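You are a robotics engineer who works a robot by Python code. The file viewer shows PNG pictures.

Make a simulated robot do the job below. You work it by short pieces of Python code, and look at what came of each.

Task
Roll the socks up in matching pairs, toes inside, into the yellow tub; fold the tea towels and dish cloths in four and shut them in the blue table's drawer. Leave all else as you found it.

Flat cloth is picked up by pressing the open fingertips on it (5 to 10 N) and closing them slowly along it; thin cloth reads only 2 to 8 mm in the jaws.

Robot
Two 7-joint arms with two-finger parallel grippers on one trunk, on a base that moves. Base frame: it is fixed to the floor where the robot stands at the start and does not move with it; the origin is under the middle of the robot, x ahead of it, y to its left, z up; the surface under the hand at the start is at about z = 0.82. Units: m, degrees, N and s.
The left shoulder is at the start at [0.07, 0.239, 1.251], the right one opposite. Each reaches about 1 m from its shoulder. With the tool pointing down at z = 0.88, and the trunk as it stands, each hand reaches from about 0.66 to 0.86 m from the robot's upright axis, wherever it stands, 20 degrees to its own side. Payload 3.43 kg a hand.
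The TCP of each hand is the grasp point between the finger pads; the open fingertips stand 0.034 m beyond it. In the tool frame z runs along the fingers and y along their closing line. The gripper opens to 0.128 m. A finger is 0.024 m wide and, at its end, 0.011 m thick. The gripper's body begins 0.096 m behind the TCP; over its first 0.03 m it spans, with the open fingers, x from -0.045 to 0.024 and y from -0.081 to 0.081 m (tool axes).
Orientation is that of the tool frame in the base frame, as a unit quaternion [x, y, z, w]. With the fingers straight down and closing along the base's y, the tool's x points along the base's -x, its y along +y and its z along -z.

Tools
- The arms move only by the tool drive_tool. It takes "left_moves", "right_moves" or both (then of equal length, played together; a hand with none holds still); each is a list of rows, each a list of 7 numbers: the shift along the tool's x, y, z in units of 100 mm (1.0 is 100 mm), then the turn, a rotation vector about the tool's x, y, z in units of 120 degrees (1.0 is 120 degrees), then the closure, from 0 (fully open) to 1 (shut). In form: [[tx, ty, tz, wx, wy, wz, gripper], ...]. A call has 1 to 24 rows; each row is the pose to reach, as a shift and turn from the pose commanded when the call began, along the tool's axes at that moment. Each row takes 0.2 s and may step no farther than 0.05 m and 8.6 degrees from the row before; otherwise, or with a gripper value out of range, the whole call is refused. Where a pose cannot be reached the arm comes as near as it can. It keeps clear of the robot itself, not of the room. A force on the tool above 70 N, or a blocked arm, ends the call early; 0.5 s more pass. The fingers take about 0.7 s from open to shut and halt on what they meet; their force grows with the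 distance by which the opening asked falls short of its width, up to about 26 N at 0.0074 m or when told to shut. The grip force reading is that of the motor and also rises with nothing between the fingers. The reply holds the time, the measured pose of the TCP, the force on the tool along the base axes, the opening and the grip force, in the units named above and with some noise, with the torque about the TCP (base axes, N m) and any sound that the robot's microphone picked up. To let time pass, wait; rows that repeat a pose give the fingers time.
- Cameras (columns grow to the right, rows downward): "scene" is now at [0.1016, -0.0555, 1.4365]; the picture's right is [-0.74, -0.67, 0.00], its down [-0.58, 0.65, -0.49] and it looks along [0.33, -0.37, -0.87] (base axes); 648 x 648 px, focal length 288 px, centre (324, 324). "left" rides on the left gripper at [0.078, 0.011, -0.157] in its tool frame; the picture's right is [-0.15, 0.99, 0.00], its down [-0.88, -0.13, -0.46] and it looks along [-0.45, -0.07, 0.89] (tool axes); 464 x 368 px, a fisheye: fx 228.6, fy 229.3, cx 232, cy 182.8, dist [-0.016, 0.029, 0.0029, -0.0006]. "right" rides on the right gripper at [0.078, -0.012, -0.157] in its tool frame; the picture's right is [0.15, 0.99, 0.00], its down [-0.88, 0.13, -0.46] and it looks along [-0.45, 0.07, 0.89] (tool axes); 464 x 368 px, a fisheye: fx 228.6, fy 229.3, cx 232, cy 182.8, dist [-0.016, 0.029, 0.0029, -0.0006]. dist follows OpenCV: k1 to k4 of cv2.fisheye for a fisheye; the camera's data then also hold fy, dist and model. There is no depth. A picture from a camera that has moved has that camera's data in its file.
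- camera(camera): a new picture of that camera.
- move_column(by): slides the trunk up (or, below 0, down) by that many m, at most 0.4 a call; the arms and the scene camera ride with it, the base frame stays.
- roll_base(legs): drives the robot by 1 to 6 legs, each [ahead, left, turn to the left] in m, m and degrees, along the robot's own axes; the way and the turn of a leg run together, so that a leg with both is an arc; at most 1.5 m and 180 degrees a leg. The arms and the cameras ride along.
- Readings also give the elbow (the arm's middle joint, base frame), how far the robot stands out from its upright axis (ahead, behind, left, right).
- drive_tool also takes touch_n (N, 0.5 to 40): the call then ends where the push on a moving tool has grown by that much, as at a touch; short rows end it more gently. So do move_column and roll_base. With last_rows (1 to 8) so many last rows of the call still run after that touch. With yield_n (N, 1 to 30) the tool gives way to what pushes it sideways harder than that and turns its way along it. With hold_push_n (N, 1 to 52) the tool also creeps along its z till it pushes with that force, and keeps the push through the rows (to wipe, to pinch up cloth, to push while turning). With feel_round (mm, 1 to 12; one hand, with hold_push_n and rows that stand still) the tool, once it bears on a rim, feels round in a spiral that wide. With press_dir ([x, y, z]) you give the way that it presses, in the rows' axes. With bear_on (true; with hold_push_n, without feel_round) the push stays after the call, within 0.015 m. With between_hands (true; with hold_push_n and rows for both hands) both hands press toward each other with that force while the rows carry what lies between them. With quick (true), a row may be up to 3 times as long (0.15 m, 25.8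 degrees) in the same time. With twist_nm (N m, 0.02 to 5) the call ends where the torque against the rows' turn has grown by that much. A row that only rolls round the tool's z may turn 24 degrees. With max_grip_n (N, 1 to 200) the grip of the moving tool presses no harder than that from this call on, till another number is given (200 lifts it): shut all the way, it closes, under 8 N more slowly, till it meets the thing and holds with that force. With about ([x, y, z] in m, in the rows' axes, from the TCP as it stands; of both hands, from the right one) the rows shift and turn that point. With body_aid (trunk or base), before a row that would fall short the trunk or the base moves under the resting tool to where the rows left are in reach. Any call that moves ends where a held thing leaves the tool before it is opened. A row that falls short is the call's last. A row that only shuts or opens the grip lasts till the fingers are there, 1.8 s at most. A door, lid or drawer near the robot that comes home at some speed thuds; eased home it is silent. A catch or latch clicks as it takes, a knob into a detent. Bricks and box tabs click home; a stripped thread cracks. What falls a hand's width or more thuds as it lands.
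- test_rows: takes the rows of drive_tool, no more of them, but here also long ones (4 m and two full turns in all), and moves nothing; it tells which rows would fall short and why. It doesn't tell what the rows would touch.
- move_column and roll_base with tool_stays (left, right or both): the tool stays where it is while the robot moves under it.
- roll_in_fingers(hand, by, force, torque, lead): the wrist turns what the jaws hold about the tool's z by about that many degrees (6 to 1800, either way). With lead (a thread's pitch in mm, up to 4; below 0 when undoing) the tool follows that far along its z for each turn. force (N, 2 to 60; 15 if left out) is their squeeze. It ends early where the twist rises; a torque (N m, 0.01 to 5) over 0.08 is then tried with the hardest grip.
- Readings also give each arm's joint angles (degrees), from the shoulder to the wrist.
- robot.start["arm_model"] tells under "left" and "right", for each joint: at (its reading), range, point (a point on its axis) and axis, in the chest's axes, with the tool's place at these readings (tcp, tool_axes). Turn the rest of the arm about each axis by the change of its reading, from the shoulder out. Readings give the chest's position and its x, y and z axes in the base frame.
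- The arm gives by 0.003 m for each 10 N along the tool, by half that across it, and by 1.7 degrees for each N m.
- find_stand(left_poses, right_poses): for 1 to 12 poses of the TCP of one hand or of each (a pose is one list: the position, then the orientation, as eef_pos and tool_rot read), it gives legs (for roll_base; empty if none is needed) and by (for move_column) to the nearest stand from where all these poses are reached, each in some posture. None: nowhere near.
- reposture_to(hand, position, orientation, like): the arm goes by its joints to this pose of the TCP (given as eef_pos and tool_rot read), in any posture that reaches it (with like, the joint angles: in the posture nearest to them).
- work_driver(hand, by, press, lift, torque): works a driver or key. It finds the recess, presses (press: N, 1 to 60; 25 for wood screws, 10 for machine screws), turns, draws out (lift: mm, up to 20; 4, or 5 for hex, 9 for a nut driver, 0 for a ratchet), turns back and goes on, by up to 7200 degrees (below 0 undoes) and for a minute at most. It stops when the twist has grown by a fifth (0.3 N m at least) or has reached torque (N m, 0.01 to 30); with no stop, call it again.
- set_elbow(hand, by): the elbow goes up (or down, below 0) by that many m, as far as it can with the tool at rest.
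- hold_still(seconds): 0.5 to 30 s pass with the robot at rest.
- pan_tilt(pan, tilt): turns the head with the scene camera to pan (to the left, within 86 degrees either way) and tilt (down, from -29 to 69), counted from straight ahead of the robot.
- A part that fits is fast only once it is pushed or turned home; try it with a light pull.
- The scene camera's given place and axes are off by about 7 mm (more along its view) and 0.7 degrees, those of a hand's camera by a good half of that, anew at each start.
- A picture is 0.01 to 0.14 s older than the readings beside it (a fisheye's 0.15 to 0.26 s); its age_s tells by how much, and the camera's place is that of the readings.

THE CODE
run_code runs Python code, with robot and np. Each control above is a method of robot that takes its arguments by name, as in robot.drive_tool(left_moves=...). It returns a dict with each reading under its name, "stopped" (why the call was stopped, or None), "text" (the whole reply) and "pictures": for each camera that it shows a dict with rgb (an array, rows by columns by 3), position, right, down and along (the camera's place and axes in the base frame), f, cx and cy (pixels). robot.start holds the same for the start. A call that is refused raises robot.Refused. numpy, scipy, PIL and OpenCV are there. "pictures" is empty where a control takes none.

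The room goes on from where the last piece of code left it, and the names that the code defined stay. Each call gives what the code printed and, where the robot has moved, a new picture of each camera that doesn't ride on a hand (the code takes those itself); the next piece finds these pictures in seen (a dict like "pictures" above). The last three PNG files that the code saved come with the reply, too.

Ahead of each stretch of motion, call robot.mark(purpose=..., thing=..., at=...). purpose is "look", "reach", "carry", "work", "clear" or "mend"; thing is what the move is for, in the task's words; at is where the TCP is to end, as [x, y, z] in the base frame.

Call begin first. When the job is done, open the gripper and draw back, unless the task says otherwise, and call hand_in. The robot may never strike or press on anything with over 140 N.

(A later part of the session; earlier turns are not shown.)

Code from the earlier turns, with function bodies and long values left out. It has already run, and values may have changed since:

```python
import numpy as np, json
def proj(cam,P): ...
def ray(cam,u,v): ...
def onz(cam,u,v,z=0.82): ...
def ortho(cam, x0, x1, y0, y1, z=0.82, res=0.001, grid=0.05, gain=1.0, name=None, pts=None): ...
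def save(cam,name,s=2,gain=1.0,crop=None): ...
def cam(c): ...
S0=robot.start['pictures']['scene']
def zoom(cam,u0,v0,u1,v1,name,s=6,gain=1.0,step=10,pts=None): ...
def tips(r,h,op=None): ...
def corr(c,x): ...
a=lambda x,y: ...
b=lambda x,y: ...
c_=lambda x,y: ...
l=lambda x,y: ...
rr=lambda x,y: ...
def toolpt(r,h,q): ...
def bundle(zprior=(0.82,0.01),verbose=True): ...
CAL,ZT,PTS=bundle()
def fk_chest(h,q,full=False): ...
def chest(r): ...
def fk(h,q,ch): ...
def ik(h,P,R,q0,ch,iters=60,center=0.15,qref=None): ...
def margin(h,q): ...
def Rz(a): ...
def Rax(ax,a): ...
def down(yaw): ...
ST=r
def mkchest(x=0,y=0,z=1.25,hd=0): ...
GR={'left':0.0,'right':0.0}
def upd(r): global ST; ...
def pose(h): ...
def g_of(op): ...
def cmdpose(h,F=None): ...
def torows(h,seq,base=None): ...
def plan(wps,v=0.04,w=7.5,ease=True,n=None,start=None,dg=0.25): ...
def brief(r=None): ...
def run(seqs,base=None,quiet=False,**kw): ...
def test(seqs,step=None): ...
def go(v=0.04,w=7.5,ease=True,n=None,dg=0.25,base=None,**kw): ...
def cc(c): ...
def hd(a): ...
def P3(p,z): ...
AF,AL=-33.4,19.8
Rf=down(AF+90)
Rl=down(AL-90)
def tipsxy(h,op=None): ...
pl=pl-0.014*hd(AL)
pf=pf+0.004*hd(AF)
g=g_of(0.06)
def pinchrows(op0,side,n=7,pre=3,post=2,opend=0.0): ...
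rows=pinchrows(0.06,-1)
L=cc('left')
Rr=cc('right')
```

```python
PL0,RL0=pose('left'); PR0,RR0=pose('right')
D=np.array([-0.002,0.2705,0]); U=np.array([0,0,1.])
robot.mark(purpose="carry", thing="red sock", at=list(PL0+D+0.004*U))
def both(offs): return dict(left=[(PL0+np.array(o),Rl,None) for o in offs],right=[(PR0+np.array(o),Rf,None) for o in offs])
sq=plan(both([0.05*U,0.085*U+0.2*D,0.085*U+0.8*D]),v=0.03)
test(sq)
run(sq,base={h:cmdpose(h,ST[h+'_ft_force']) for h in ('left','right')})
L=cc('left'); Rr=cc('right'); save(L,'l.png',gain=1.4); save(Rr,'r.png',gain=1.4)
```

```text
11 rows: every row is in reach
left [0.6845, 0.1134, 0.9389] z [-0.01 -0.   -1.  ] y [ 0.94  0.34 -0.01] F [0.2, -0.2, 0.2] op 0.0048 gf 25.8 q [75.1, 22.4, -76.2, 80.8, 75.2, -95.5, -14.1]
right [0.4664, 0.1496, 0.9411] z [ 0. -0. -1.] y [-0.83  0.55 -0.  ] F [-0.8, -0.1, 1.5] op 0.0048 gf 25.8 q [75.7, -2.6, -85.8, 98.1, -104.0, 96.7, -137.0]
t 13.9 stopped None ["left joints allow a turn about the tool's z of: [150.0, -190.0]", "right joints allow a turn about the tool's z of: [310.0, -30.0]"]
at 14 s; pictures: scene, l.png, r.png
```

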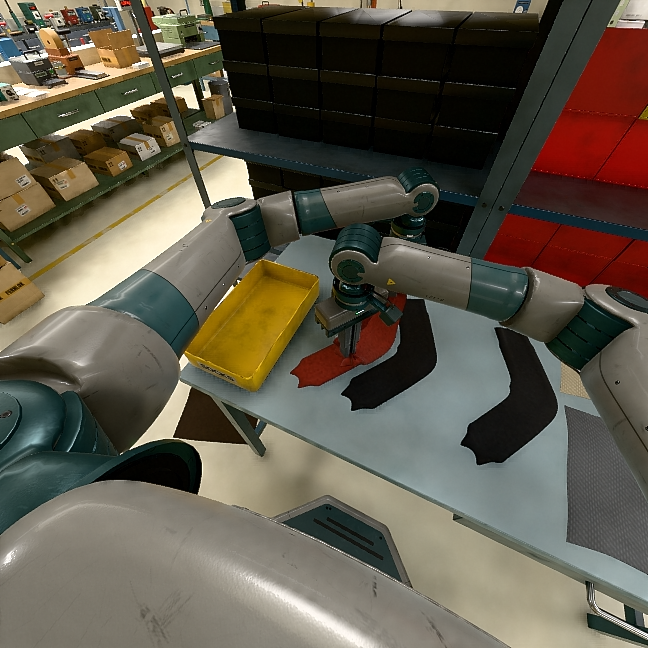

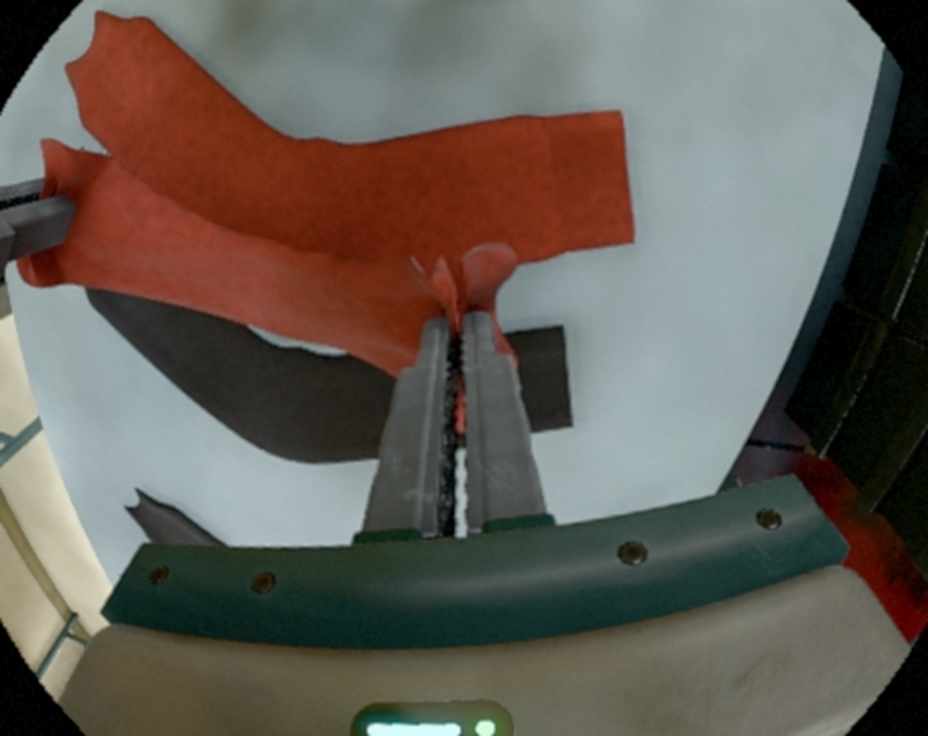

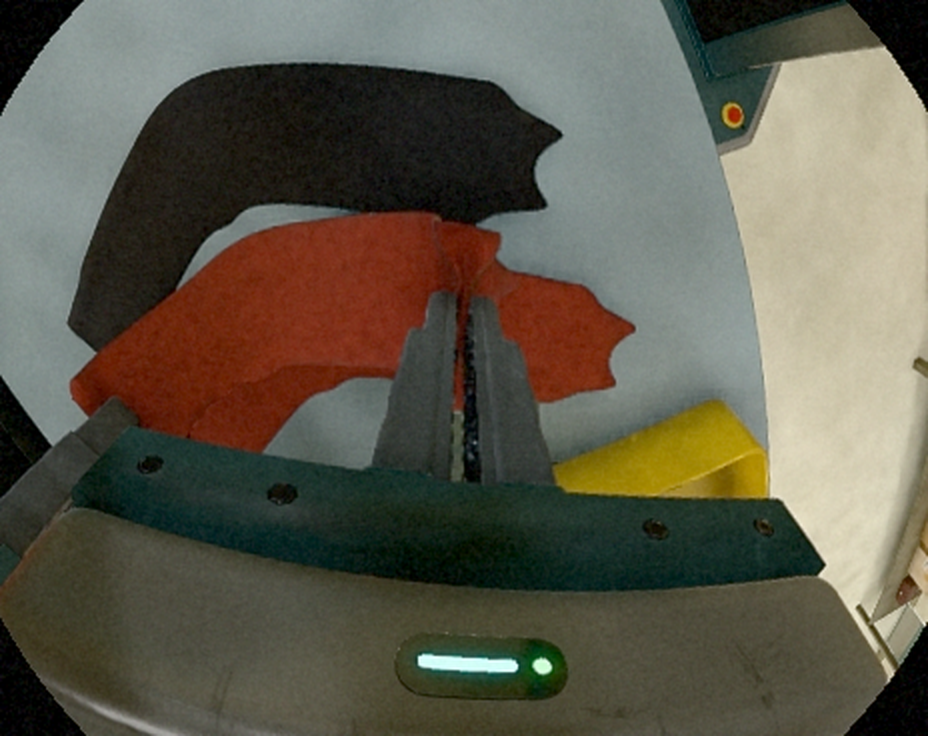

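```python
S2=cc('scene')
zoom(S2,170,240,450,420,'a.png',s=5,gain=1.3)
def epi(c1,uv,c2,zs): return [proj(c2,onz(c1,*uv,z=z)) for z in zs]
for z in (0.83,0.85,0.87,0.89): print(z,np.round(onz(Rr,245/2,232/2,z),3),np.round(proj(S2,onz(Rr,245/2,232/2,z)),1),np.round(proj(L,onz(Rr,245/2,232/2,z))*2,1))
```

```text
0.83 [0.576 0.065 0.83 ] [391.9 347.4] [285.2 329.3]
0.85 [0.565 0.066 0.85 ] [391.5 346.1] [258.1 337. ]
0.87 [0.555 0.068 0.87 ] [391.  344.8] [228.5 345.7]
0.89 [0.544 0.069 0.89 ] [390.5 343.3] [196.2 355.5]
at 14 s; pictures: a.png
```

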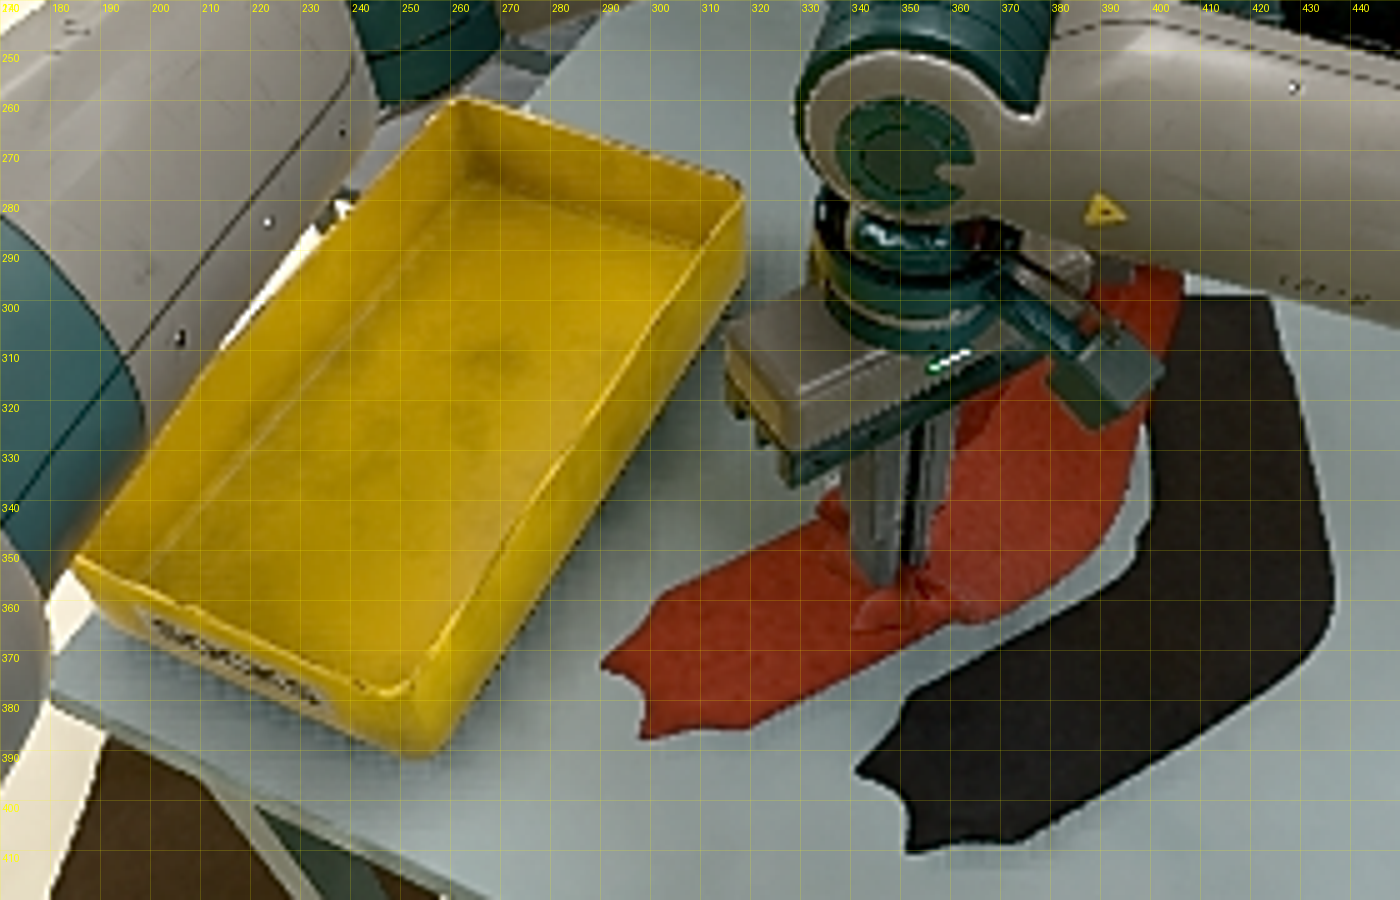

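```python
sq=plan(both([0.93*D+0.05*U,D+0.005*U]),v=0.022)
run(sq)
L=cc('left'); Rr=cc('right'); save(L,'l.png',gain=1.4); save(Rr,'r.png',gain=1.4)
```

```text
left [0.6827, 0.1665, 0.8623] z [ 0.  0. -1.] y [0.94 0.34 0.  ] F [-0.4, -1.2, 1.5] op 0.0048 gf 26.4 q [69.6, 27.3, -78.4, 80.2, 71.6, -88.6, -18.9]
right [0.4644, 0.2025, 0.8611] z [-0.  0. -1.] y [-0.84  0.55  0.  ] F [-1.0, 0.4, 2.9] op 0.0048 gf 26.5 q [69.8, -9.3, -91.1, 85.9, -110.1, 90.6, -141.5]
t 15.7 stopped None ["left joints allow a turn about the tool's z of: [150.0, -200.0]", "right joints allow a turn about the tool's z of: [330.0, -30.0]"]
at 17 s; pictures: scene, l.png, r.png
```

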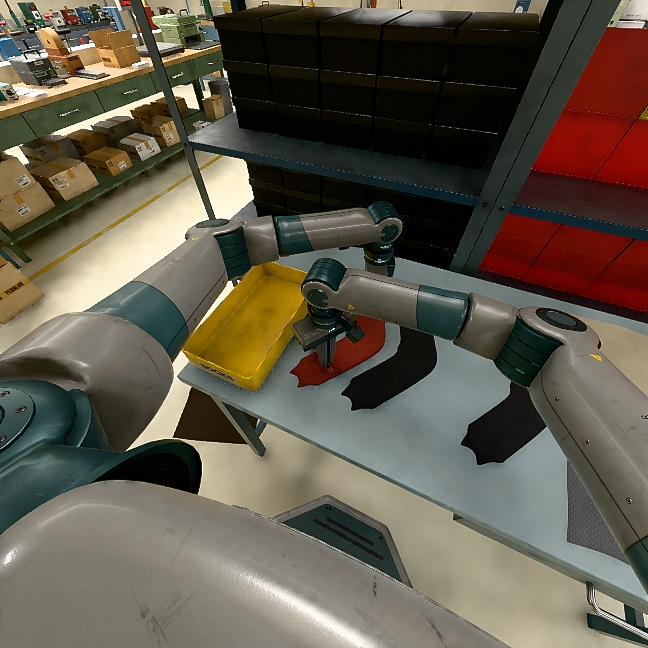

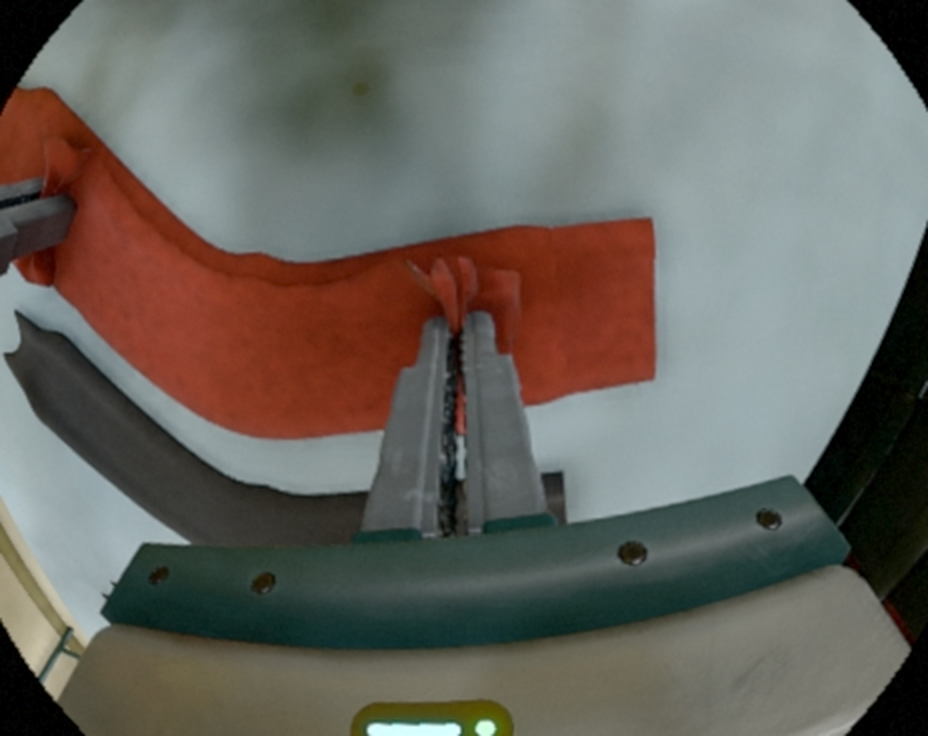

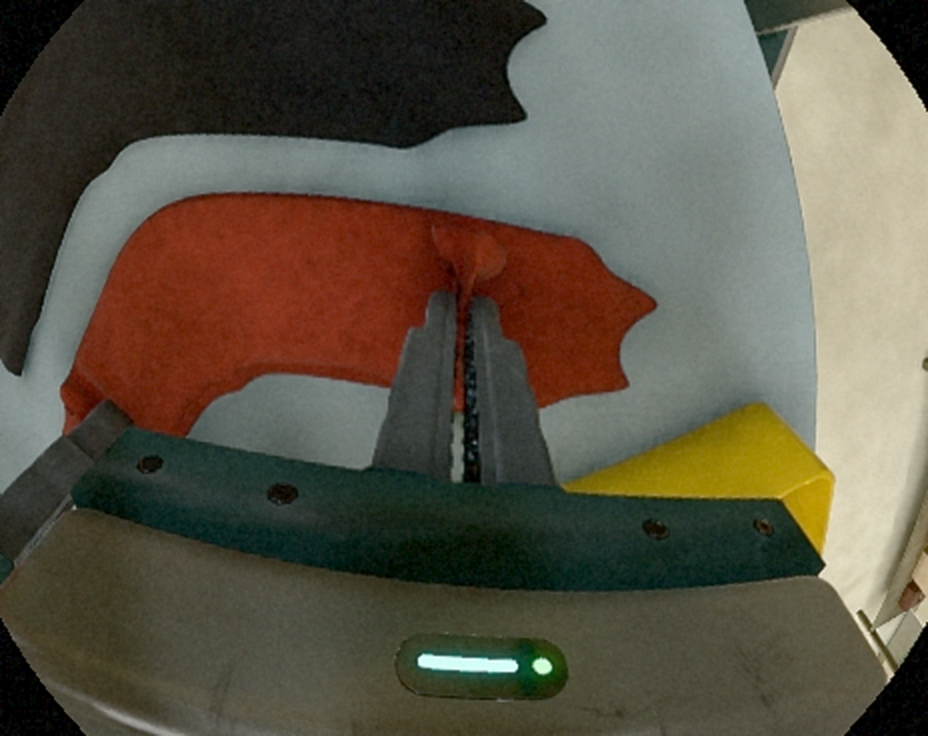

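```python
def spreadrows(op1,side,n=6,pre=2,op0=0.005):
    rows=[[0,0,0,0,0,0,1.0]]*pre
    for i in range(1,n+1):
        op=op0+(op1-op0)*i/n; rows.append([0,side*(op-op0)/2/0.1,0,0,0,0,g_of(op)])
    return rows
robot.mark(purpose="work", thing="red sock", at=list(pose('right')[0]+0.025*pose('right')[1][:,1]))
rows=spreadrows(0.056,+1)
r=upd(robot.drive_tool(left_moves=rows,right_moves=rows,hold_push_n=3.5)); brief()
GR['left']=GR['right']=g_of(0.056)
L=cc('left'); Rr=cc('right'); save(L,'l.png',gain=1.4); save(Rr,'r.png',gain=1.4)
```

```text
left [0.7063, 0.1747, 0.8593] z [ 0. -0. -1.] y [0.94 0.34 0.  ] F [-1.3, -0.2, 1.9] op 0.0561 gf 0.0 q [70.1, 25.7, -78.1, 74.0, 71.7, -87.7, -23.4]
right [0.4438, 0.217, 0.8596] z [-0.01 -0.   -1.  ] y [-0.84  0.55  0.  ] F [0.7, -0.3, 2.1] op 0.0558 gf 0.4 q [69.3, -11.5, -91.8, 86.2, -110.3, 91.0, -138.9]
t 18.8 stopped None ["left joints allow a turn about the tool's z of: [150.0, -200.0]", "right joints allow a turn about the tool's z of: [330.0, -30.0]"]
at 19 s; pictures: scene, l.png, r.png
```

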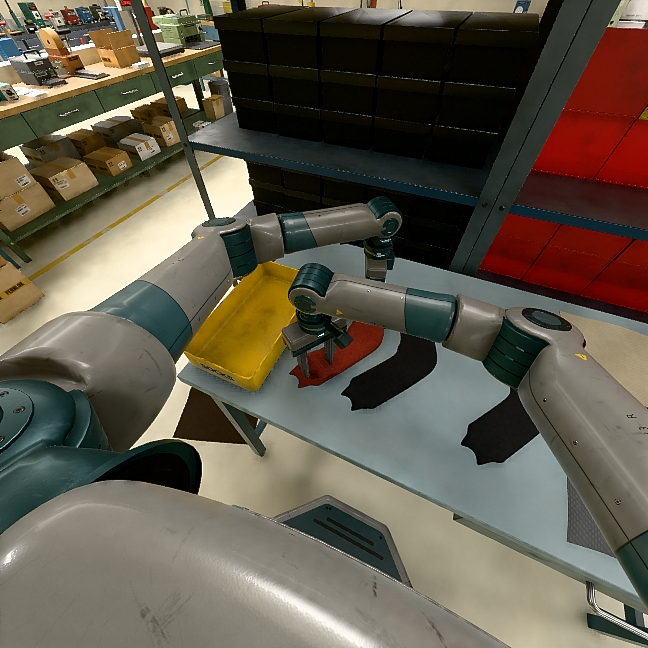

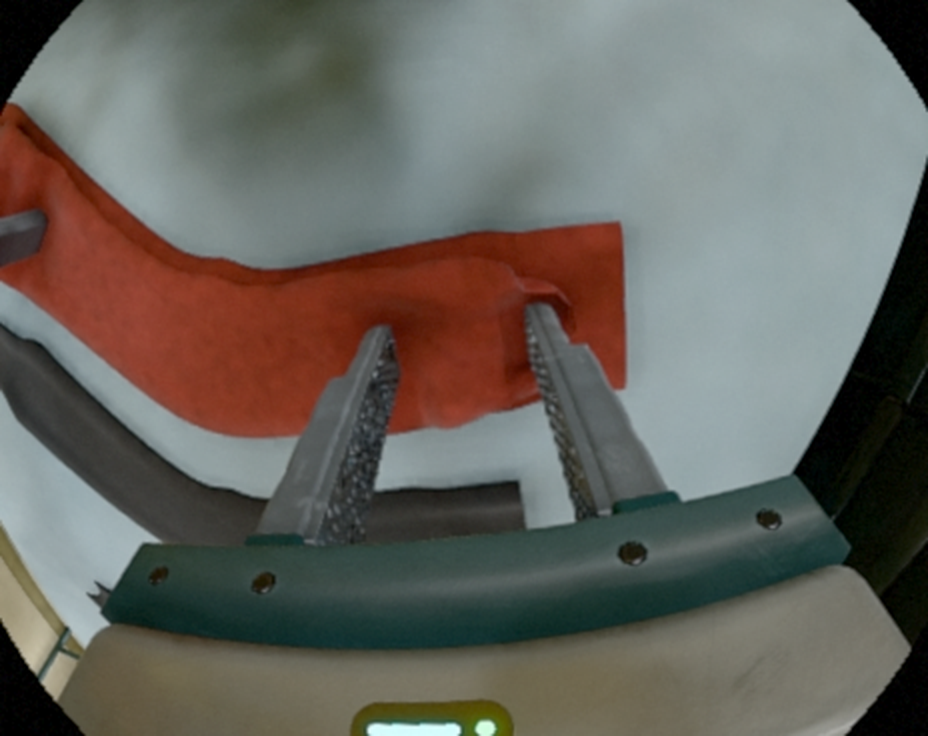

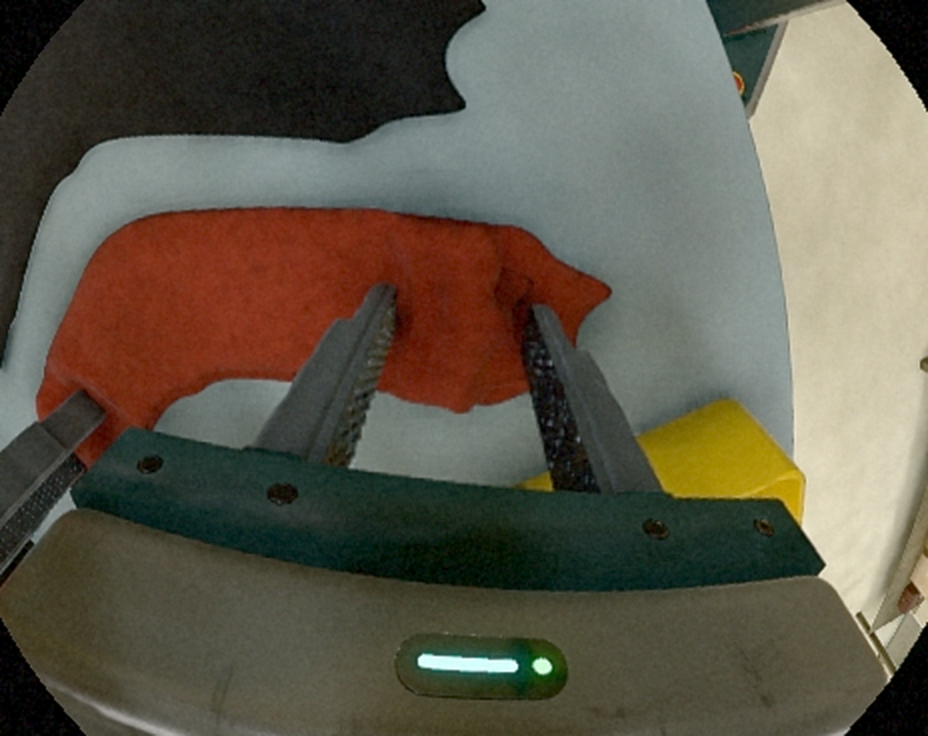

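```python
def tri(obs):
    A=np.zeros((3,3)); b=np.zeros(3)
    for c,uv in obs:
        d=ray(c,*uv); M=np.eye(3)-np.outer(d,d); A+=M; b+=M@c['position']
    X=np.linalg.solve(A,b); return X,[np.round(proj(c,X)-uv,1) for c,uv in obs]
S0c=corr(S0,CAL['scene'])
print('rim NR',tri([(S2,(248,378.5)),(S0c,(40,603)),(Rr,(801/2,482/2))]))
for z in (0.87,0.88,0.89):
    print(z,[np.round(onz(S2,*uv,z=z)[:2],3) for uv in [(248,379),(184,351),(260,258),(319,277)]])
print('bottom',onz(S2,255,391,0.822),onz(S2,318.5,294,0.822),onz(Rr,730/2,398/2,0.822))
ch=chest(ST)
def Rroll(h,A,phi): 
    base=down(A+90) if h=='right' else down(A-90)
    return Rax(hd(A+90),phi)@base
for h in ('left','right'):
  for P,A in (([.46,.205],AF),([.55,.15],AF),([.62,.14],0),([.74,.19],AL),([.46,-.065],AF),([.74,-.08],AL),([.46,-.2],AF),([.74,-.21],AL)):
    out=[]
    for phi in (-50,0,55):
        R=Rroll(h,A,phi); q,ep,er=ik(h,P3(P,.835)-0.034*R[:,2],R,ST[h+'_joint angles'],ch,iters=100)
        out.append((np.round(q).astype(int).tolist(),round(ep,3)))
    print(h,P,A,out)
```

```text
rim NR (array([0.32540868, 0.32237584, 0.89303417]), [array([ 0.1, -0.1]), array([-1.4,  0.7]), array([ 0.1, -1.7])])
0.87 [array([0.332, 0.333]), array([0.33 , 0.517]), array([0.701, 0.539]), array([0.699, 0.331])]
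0.88 [array([0.328, 0.328]), array([0.326, 0.509]), array([0.691, 0.53 ]), array([0.689, 0.326])]
0.89 [array([0.325, 0.323]), array([0.323, 0.501]), array([0.681, 0.522]), array([0.679, 0.321])]
bottom [0.32859424 0.32363475 0.822     ] [0.6764224  0.32377718 0.822     ] [0.32688701 0.3220029  0.822     ]
left [0.46, 0.205] -33.4 [([27, 67, -72, 140, 2, -47, -31], np.float64(0.0)), ([74, 46, -96, 125, 71, -83, -42], np.float64(0.0)), ([81, 15, -118, 75, 114, -108, -64], np.float64(0.0))]
left [0.55, 0.15] -33.4 [([38, 55, -73, 130, 14, -52, -38], np.float64(0.0)), ([77, 35, -95, 108, 76, -81, -49], np.float64(0.0)), ([79, -3, -126, 39, 117, -115, -84], np.float64(0.0))]
left [0.62, 0.14] 0 [([45, 36, -78, 123, 2, -87, -10], np.float64(0.0)), ([77, 30, -93, 93, 78, -81, -25], np.float64(0.0)), ([74, 2, -93, 21, 106, -114, -68], np.float64(0.019))]
left [0.74, 0.19] 19.8 [([58, 29, -82, 100, 11, -87, 2], np.float64(0.0)), ([77, 23, -87, 64, 80, -82, -29], np.float64(0.0)), ([76, 9, -86, 17, 113, -112, -56], np.float64(0.107))]
left [0.46, -0.065] -33.4 [([32, 22, -79, 132, -4, -84, -35], np.float64(0.0)), ([79, 7, -101, 106, 76, -82, -23], np.float64(0.0)), ([75, -23, -123, 31, 125, -115, -69], np.float64(0.005))]
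left [0.74, -0.08] 19.8 [([62, -5, -89, 71, 13, -92, 9], np.float64(0.0)), ([76, -12, -82, 30, 73, -83, -28], np.float64(0.0)), ([73, -7, -65, 17, 95, -111, -40], np.float64(0.147))]
left [0.46, -0.2] -33.4 [([35, 3, -84, 117, -6, -88, -32], np.float64(0.0)), ([77, -10, -98, 86, 77, -84, -25], np.float64(0.0)), ([68, -23, -89, 38, 98, -115, -54], np.float64(0.063))]
left [0.74, -0.21] 19.8 [([61, -23, -86, 45, 10, -85, 6], np.float64(0.03)), ([75, -18, -81, 21, 69, -81, -24], np.float64(0.107)), ([72, -14, -64, 17, 95, -105, -34], np.float64(0.181))]
right [0.46, 0.205] -33.4 [([66, -23, -108, 87, -141, 115, -128], np.float64(0.026)), ([81, -11, -103, 87, -98, 78, -137], np.float64(0.0)), ([48, -3, -57, 63, -87, 96, -172], np.float64(0.023))]
right [0.55, 0.15] -33.4 [([71, -21, -111, 79, -139, 112, -133], np.float64(0.0)), ([82, -4, -103, 80, -96, 76, -151], np.float64(0.0)), ([52, 5, -57, 56, -82, 97, -172], np.float64(0.069))]
right [0.62, 0.14] 0 [([88, -13, -128, 96, -143, 81, -138], np.float64(0.0)), ([103, -7, -132, 81, -83, 48, -172], np.float64(0.053)), ([57, -6, -51, 60, -95, 115, -172], np.float64(0.139))]
right [0.74, 0.19] 19.8 [([89, -10, -132, 77, -148, 48, -157], np.float64(0.0)), ([103, -19, -147, 76, -98, 25, -172], np.float64(0.063)), ([66, -5, -66, 49, -91, 106, -172], np.float64(0.216))]
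right [0.46, -0.065] -33.4 [([89, -11, -135, 123, -121, 104, -92], np.float64(0.0)), ([84, 25, -108, 120, -105, 75, -139], np.float64(0.0)), ([38, 19, -38, 87, -86, 115, -172], np.float64(0.024))]
right [0.74, -0.08] 19.8 [([85, 29, -121, 101, -164, 47, -172], np.float64(0.002)), ([105, 8, -147, 95, -118, 29, -172], np.float64(0.05)), ([64, 14, -60, 73, -92, 115, -172], np.float64(0.202))]
right [0.46, -0.2] -33.4 [([88, 6, -144, 136, -137, 107, -91], np.float64(0.0)), ([83, 45, -108, 125, -108, 75, -153], np.float64(0.0)), ([37, 34, -37, 92, -79, 115, -172], np.float64(0.045))]
right [0.74, -0.21] 19.8 [([92, 40, -131, 102, -164, 34, -172], np.float64(0.006)), ([104, 22, -147, 99, -129, 32, -172], np.float64(0.054)), ([66, 24, -65, 79, -90, 115, -172], np.float64(0.21))]
at 19 s; pictures: none, as the robot has not moved
```

```python
OP=0.05
TOE=np.array([0.398,-0.157,0]); CUF=np.array([0.768,-0.206,0])
pf=TOE+(0.013+OP/2)*hd(AF); pl=CUF-(0.015+OP/2)*hd(AL)
RtL=down(AF-90); RcR=down(AL-90)
Lp,_=pose('left'); Rp,_=pose('right')
wl=[(Lp+0.035*U,None,None),([0.57,0.15,0.915],down(-95),OP),(P3(pf+[0,0.02,0],0.895),RtL,OP),(P3(pf,0.870),RtL,OP)]
wr=[(Rp+0.035*U,None,None),([0.54,-0.11,0.915],down(-10),OP),(P3(pl-[0.01,0,0],0.895),RcR,OP),(P3(pl,0.870),RcR,OP)]
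sq=plan(dict(left=wl,right=wr),v=0.045,w=8)
r=test(sq)
if 'fall short' not in r['text']:
    robot.mark(purpose="reach", thing="black sock", at=list(P3(pf,0.857)))
    run(sq)
    L=cc('left'); Rr=cc('right')
    ortho(L,0.30,0.62,-0.35,0.05,z=ZT,res=0.0005,name='l.png',pts=tipsxy('left'),gain=1.5)
    ortho(Rr,0.55,0.87,-0.38,0.02,z=ZT,res=0.0005,name='r.png',pts=tipsxy('right'),gain=1.5);
```

```text
22 rows: every row is in reach
left [0.43, -0.1779, 0.8689] z [ 0.  0. -1.] y [ 0.83 -0.55  0.  ] F [0.0, -0.6, 0.3] op 0.0501 gf 0.1 q [67.4, -6.4, -89.3, 95.9, 67.6, -95.4, -22.4]
right [0.7279, -0.2218, 0.8693] z [-0.  0. -1.] y [ 0.94  0.34 -0.  ] F [-0.9, -0.5, 1.1] op 0.0498 gf 0.1 q [68.8, 27.3, -71.9, 69.4, -110.5, 90.4, -70.7]
t 24.5 stopped None ["left joints allow a turn about the tool's z of: [150.0, -200.0]", "right joints allow a turn about the tool's z of: [260.0, -100.0]"]
at 24 s; pictures: scene, l.png, r.png
```

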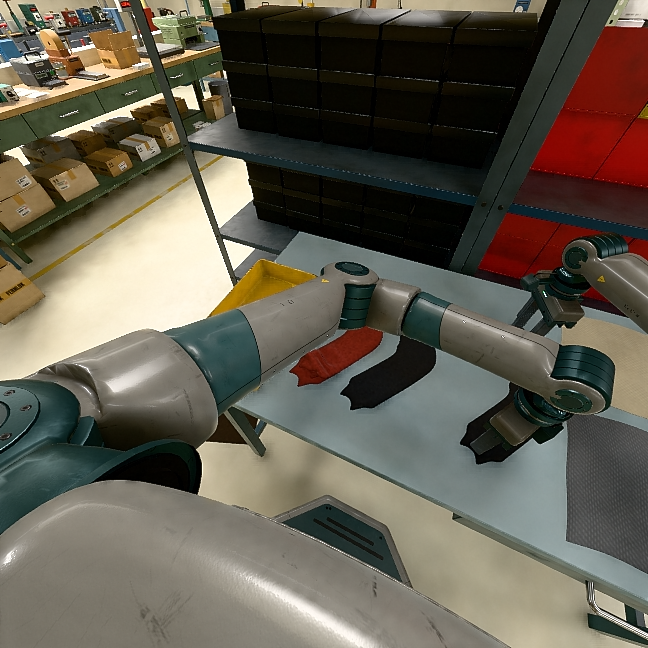

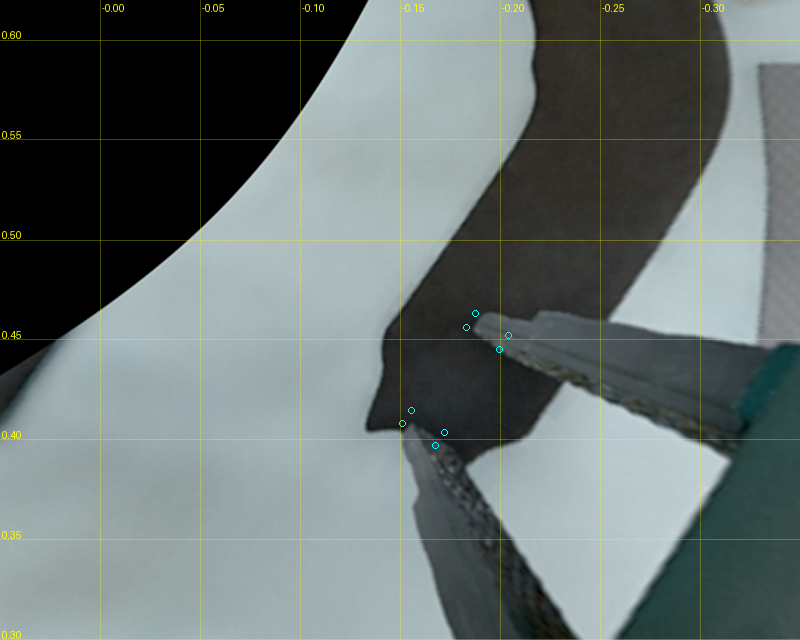

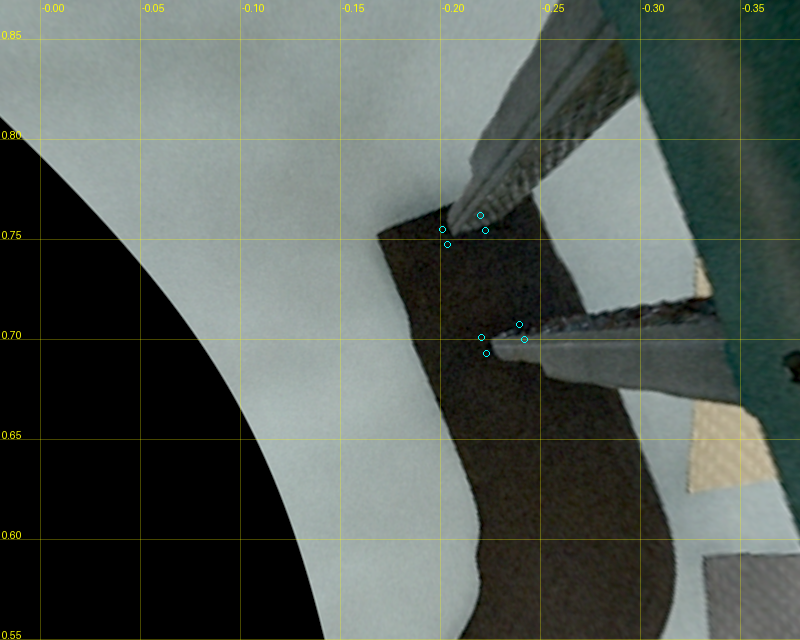

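```python
pf=pf+0.006*hd(AF); pl=pl-0.002*hd(AL)
go(left=[(P3(pf,0.8575),RtL,OP)],right=[(P3(pl,0.857),RcR,OP)],n=3,quiet=True)
robot.mark(purpose="work", thing="black sock", at=list(P3(pf+0.023*hd(AF),0.856)))
r=upd(robot.drive_tool(left_moves=pinchrows(OP,+1,n=6,pre=4),right_moves=pinchrows(OP,-1,n=6,pre=4),hold_push_n=7)); brief()
GR['left']=GR['right']=1.0
if min(ST['left_opening'],ST['right_opening'])>0.002:
    PL0,_=pose('left'); PR0,_=pose('right'); D=np.array([-0.001,0.270,0])
    def both(offs): return dict(left=[(PL0+np.array(o),RtL,None) for o in offs],right=[(PR0+np.array(o),RcR,None) for o in offs])
    robot.mark(purpose="carry", thing="black sock", at=list(PL0+D+0.004*U))
    sq=plan(both([0.05*U+0.02*D,0.09*U+0.25*D,0.09*U+0.78*D,0.93*D+0.05*U,D+0.005*U]),v=0.028)
    test(sq)
    run(sq,base={h:cmdpose(h,ST[h+'_ft_force']) for h in ('left','right')})
L=cc('left'); Rr=cc('right'); save(L,'l.png',gain=1.8); save(Rr,'r.png',gain=1.8)
```

```text
left [0.4534, -0.1936, 0.8566] z [-0. -0. -1.] y [ 0.83 -0.55 -0.  ] F [-2.0, -0.2, 7.3] op 0.0033 gf 25.9 q [67.2, -8.3, -89.4, 88.7, 67.3, -93.2, -27.3]
right [0.7077, -0.226, 0.8562] z [ 0.01  0.   -1.  ] y [0.94 0.34 0.01] F [0.9, 0.6, 6.4] op 0.0042 gf 23.6 q [66.9, 29.8, -72.2, 74.3, -110.9, 89.5, -68.4]
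t 28.3 stopped None ['left_mean force: [-1.77, -0.31, 6.7]', 'right_mean force: [0.65, 0.46, 6.57]', "left joints allow a turn about the tool's z of: [150.0, -210.0]", "right joints allow a turn about the tool's z of: [260.0, -100.0]"]
15 rows: every row is in reach
left [0.4516, 0.0779, 0.8611] z [-0. -0. -1.] y [ 0.84 -0.55 -0.  ] F [-0.1, -1.4, 1.4] op 0.0033 gf 25.8 q [67.8, 28.5, -89.5, 121.6, 68.0, -91.5, -30.7]
right [0.7068, 0.0444, 0.8599] z [ 0. -0. -1.] y [0.94 0.34 0.  ] F [-0.8, -0.7, 3.5] op 0.0042 gf 23.5 q [70.5, 0.0, -76.4, 55.4, -113.8, 89.5, -56.6]
t 32.4 stopped None ["left joints allow a turn about the tool's z of: [150.0, -210.0]", "right joints allow a turn about the tool's z of: [250.0, -110.0]"]
at 33 s; pictures: scene, l.png, r.png
```

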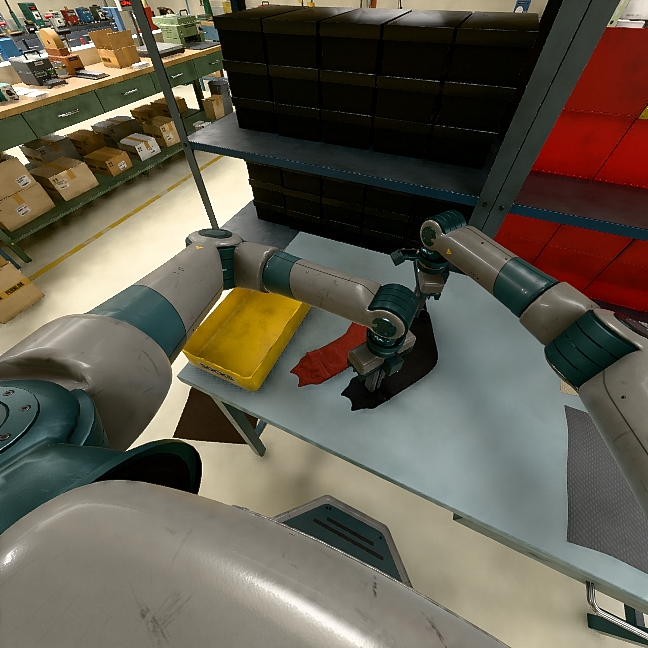

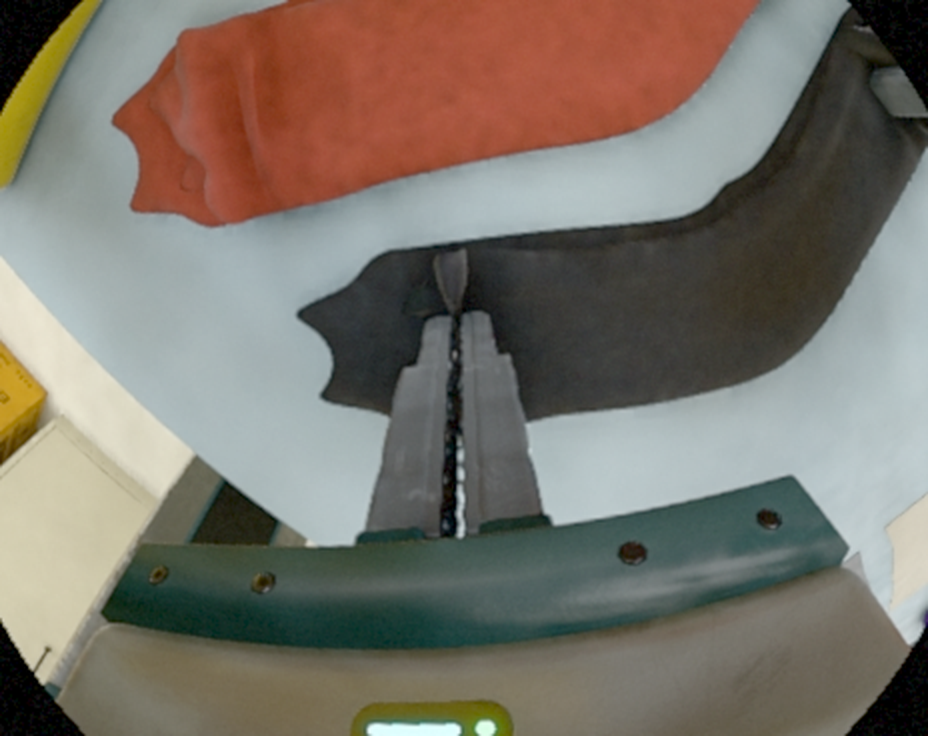

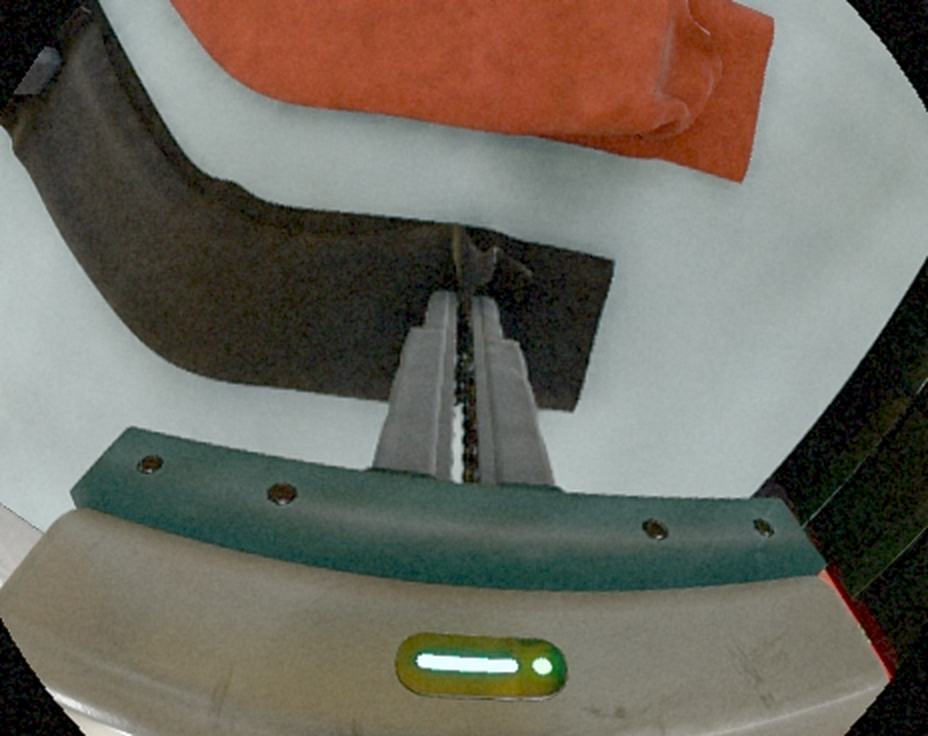

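```python
robot.mark(purpose="work", thing="black socks", at=list(pose('left')[0]-0.025*pose('left')[1][:,1]))
r=upd(robot.drive_tool(left_moves=spreadrows(0.053,-1,pre=3,op0=0.003),right_moves=spreadrows(0.055,+1,pre=3,op0=0.004),hold_push_n=4)); brief()
GR['left']=g_of(0.053); GR['right']=g_of(0.055)
Rp,_=pose('right')
# the right hand waits to the side, its camera facing the black socks
Rw=Rax([1,0,0],25)@down(70)
sq=plan(dict(right=[(Rp+0.04*U,None,None),([0.66,-0.12,0.94],down(-20),None),([0.52,-0.26,0.94],Rw,0.05)]),v=0.045,w=8)
r=test(sq)
L=cc('left'); save(L,'l.png',gain=1.8); Rr=cc('right'); save(Rr,'r.png',gain=1.8)
```

```text
left [0.431, 0.09, 0.8587] z [ 0. -0. -1.] y [ 0.84 -0.55  0.  ] F [1.2, -1.9, 3.2] op 0.0531 gf 0.6 q [66.8, 30.4, -90.1, 125.7, 66.4, -91.9, -28.2]
right [0.7307, 0.0532, 0.8586] z [-0. -0. -1.] y [ 0.94  0.34 -0.  ] F [-0.9, -0.7, 3.1] op 0.0528 gf 0.0 q [72.1, -4.8, -76.4, 43.8, -113.1, 87.2, -62.8]
t 36.2 stopped None ["left joints allow a turn about the tool's z of: [150.0, -210.0]", "right joints allow a turn about the tool's z of: [250.0, -110.0]"]
20 rows: right hand would fall short: row 17, 18, 19, 20 (row 17: joint 7 at its end (1 is at the shoulder); short by 0.007 m and 4.0 degrees; another posture of the arm reaches the last pose; with body_aid the robot looks for a place from which the rows are in reach)
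at 36 s; pictures: scene, l.png, r.png
```

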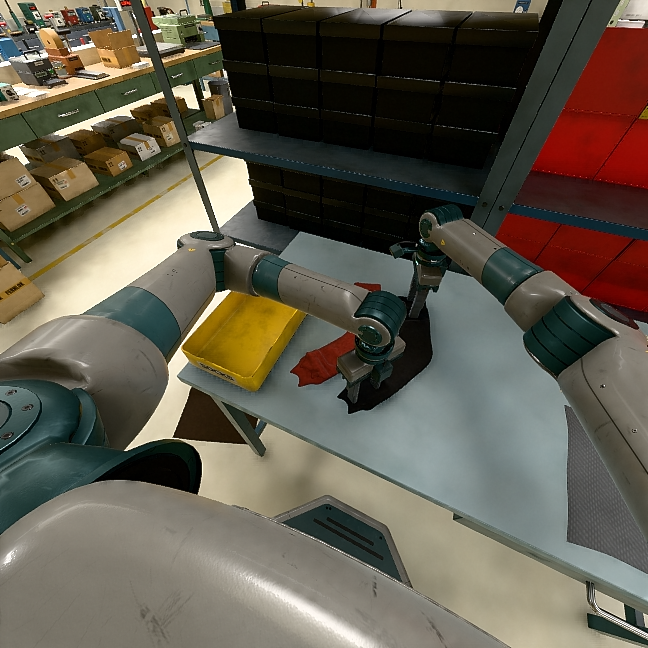

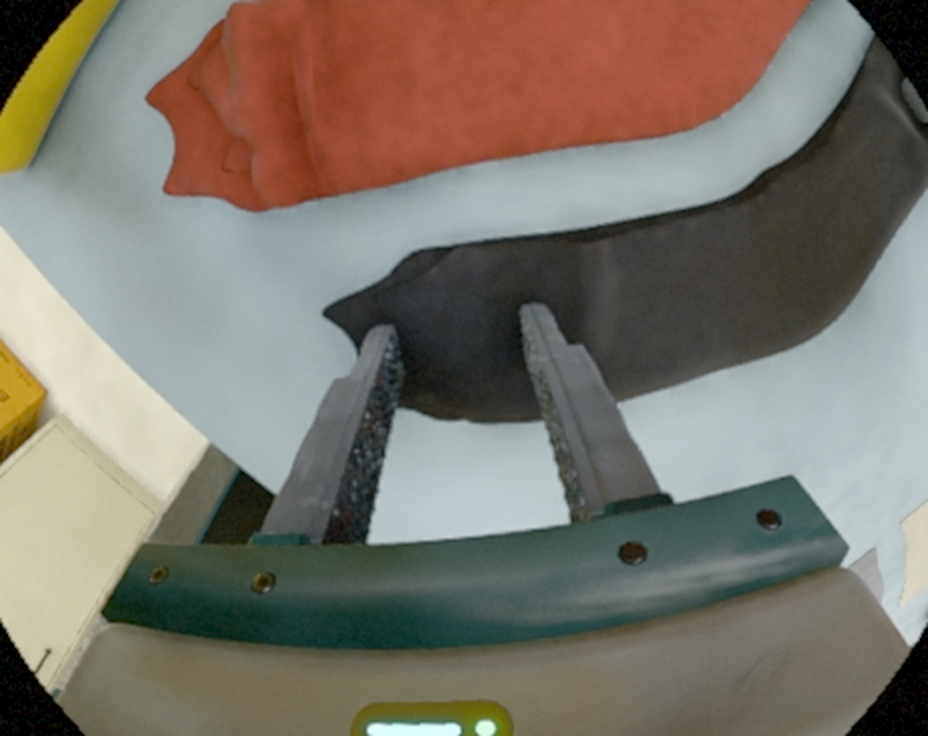

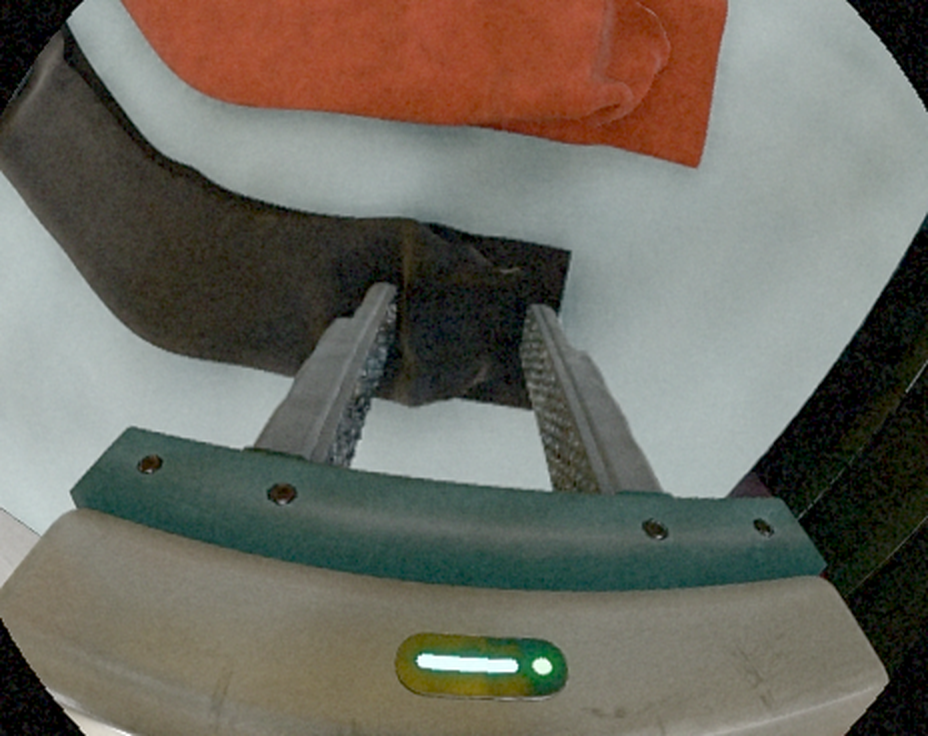

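```python
def point(heading,pitch,roll=0):
    # tool z along heading, pitch degrees below level, camera (tool x) on top; roll about tool z
    z=np.cos(np.radians(pitch))*hd(heading)-np.sin(np.radians(pitch))*U
    x=np.sin(np.radians(pitch))*hd(heading)+np.cos(np.radians(pitch))*U
    return np.stack([x,np.cross(z,x),z],1)@Rz(roll)
Rp,_=pose('right')
Rw=point(85,28)
sq=plan(dict(right=[(Rp+0.04*U,None,None),([0.64,-0.10,0.925],point(100,65),None),([0.48,-0.20,0.89],Rw,0.055)]),v=0.045,w=8)
r=test(sq)
if 'fall short' not in r['text']:
    robot.mark(purpose="clear", thing="black socks", at=[0.48,-0.20,0.89])
    run(sq,base={'right':cmdpose('right',[0,0,2])})
    print(ST['right_elbow'])
    robot.mark(purpose="work", thing="black socks", at=list(pose('left')[0]+0.023*hd(AF)))
    r=upd(robot.drive_tool(left_moves=pinchrows(0.053,+1,n=6,pre=2),hold_push_n=8)); brief(); GR['left']=1.
L=cc('left'); save(L,'l.png',gain=1.8); Rr=cc('right'); save(Rr,'r.png',gain=1.8)
```

```text
14 rows: every row is in reach
left [0.4307, 0.089, 0.8586] z [ 0.  0. -1.] y [ 0.84 -0.55  0.  ] F [-0.4, -0.7, 3.5] op 0.0531 gf 0.0 q [66.8, 30.4, -90.1, 125.4, 66.6, -91.8, -28.5]
right [0.4793, -0.2013, 0.8902] z [ 0.08  0.88 -0.47] y [ 1.   -0.09  0.  ] F [-0.4, 2.5, -0.4] op 0.0555 gf 0.0 q [18.6, 57.6, -36.2, 111.9, -69.5, 52.8, -67.1]
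t 39.5 stopped None ["right joints allow a turn about the tool's z of: [310.0, -110.0]"]
[0.173, -0.591, 1.026]
left [0.4503, 0.0755, 0.8581] z [ 0.  0. -1.] y [ 0.84 -0.55  0.  ] F [-1.3, -0.4, 7.9] op 0.0075 gf 5.7 q [67.4, 28.4, -89.7, 121.3, 67.4, -91.4, -30.7]
right [0.4788, -0.2013, 0.89] z [ 0.08  0.88 -0.47] y [ 1.   -0.09  0.  ] F [-0.5, 2.5, -0.6] op 0.0555 gf 0.0 q [18.6, 57.5, -36.3, 111.8, -69.4, 52.9, -67.1]
t 41.6 stopped None ['left_mean force: [-1.35, -0.14, 7.92]', 'right_mean force: [-0.46, 2.44, -0.5]', "left joints allow a turn about the tool's z of: [150.0, -210.0]"]
at 42 s; pictures: scene, l.png, r.png
```

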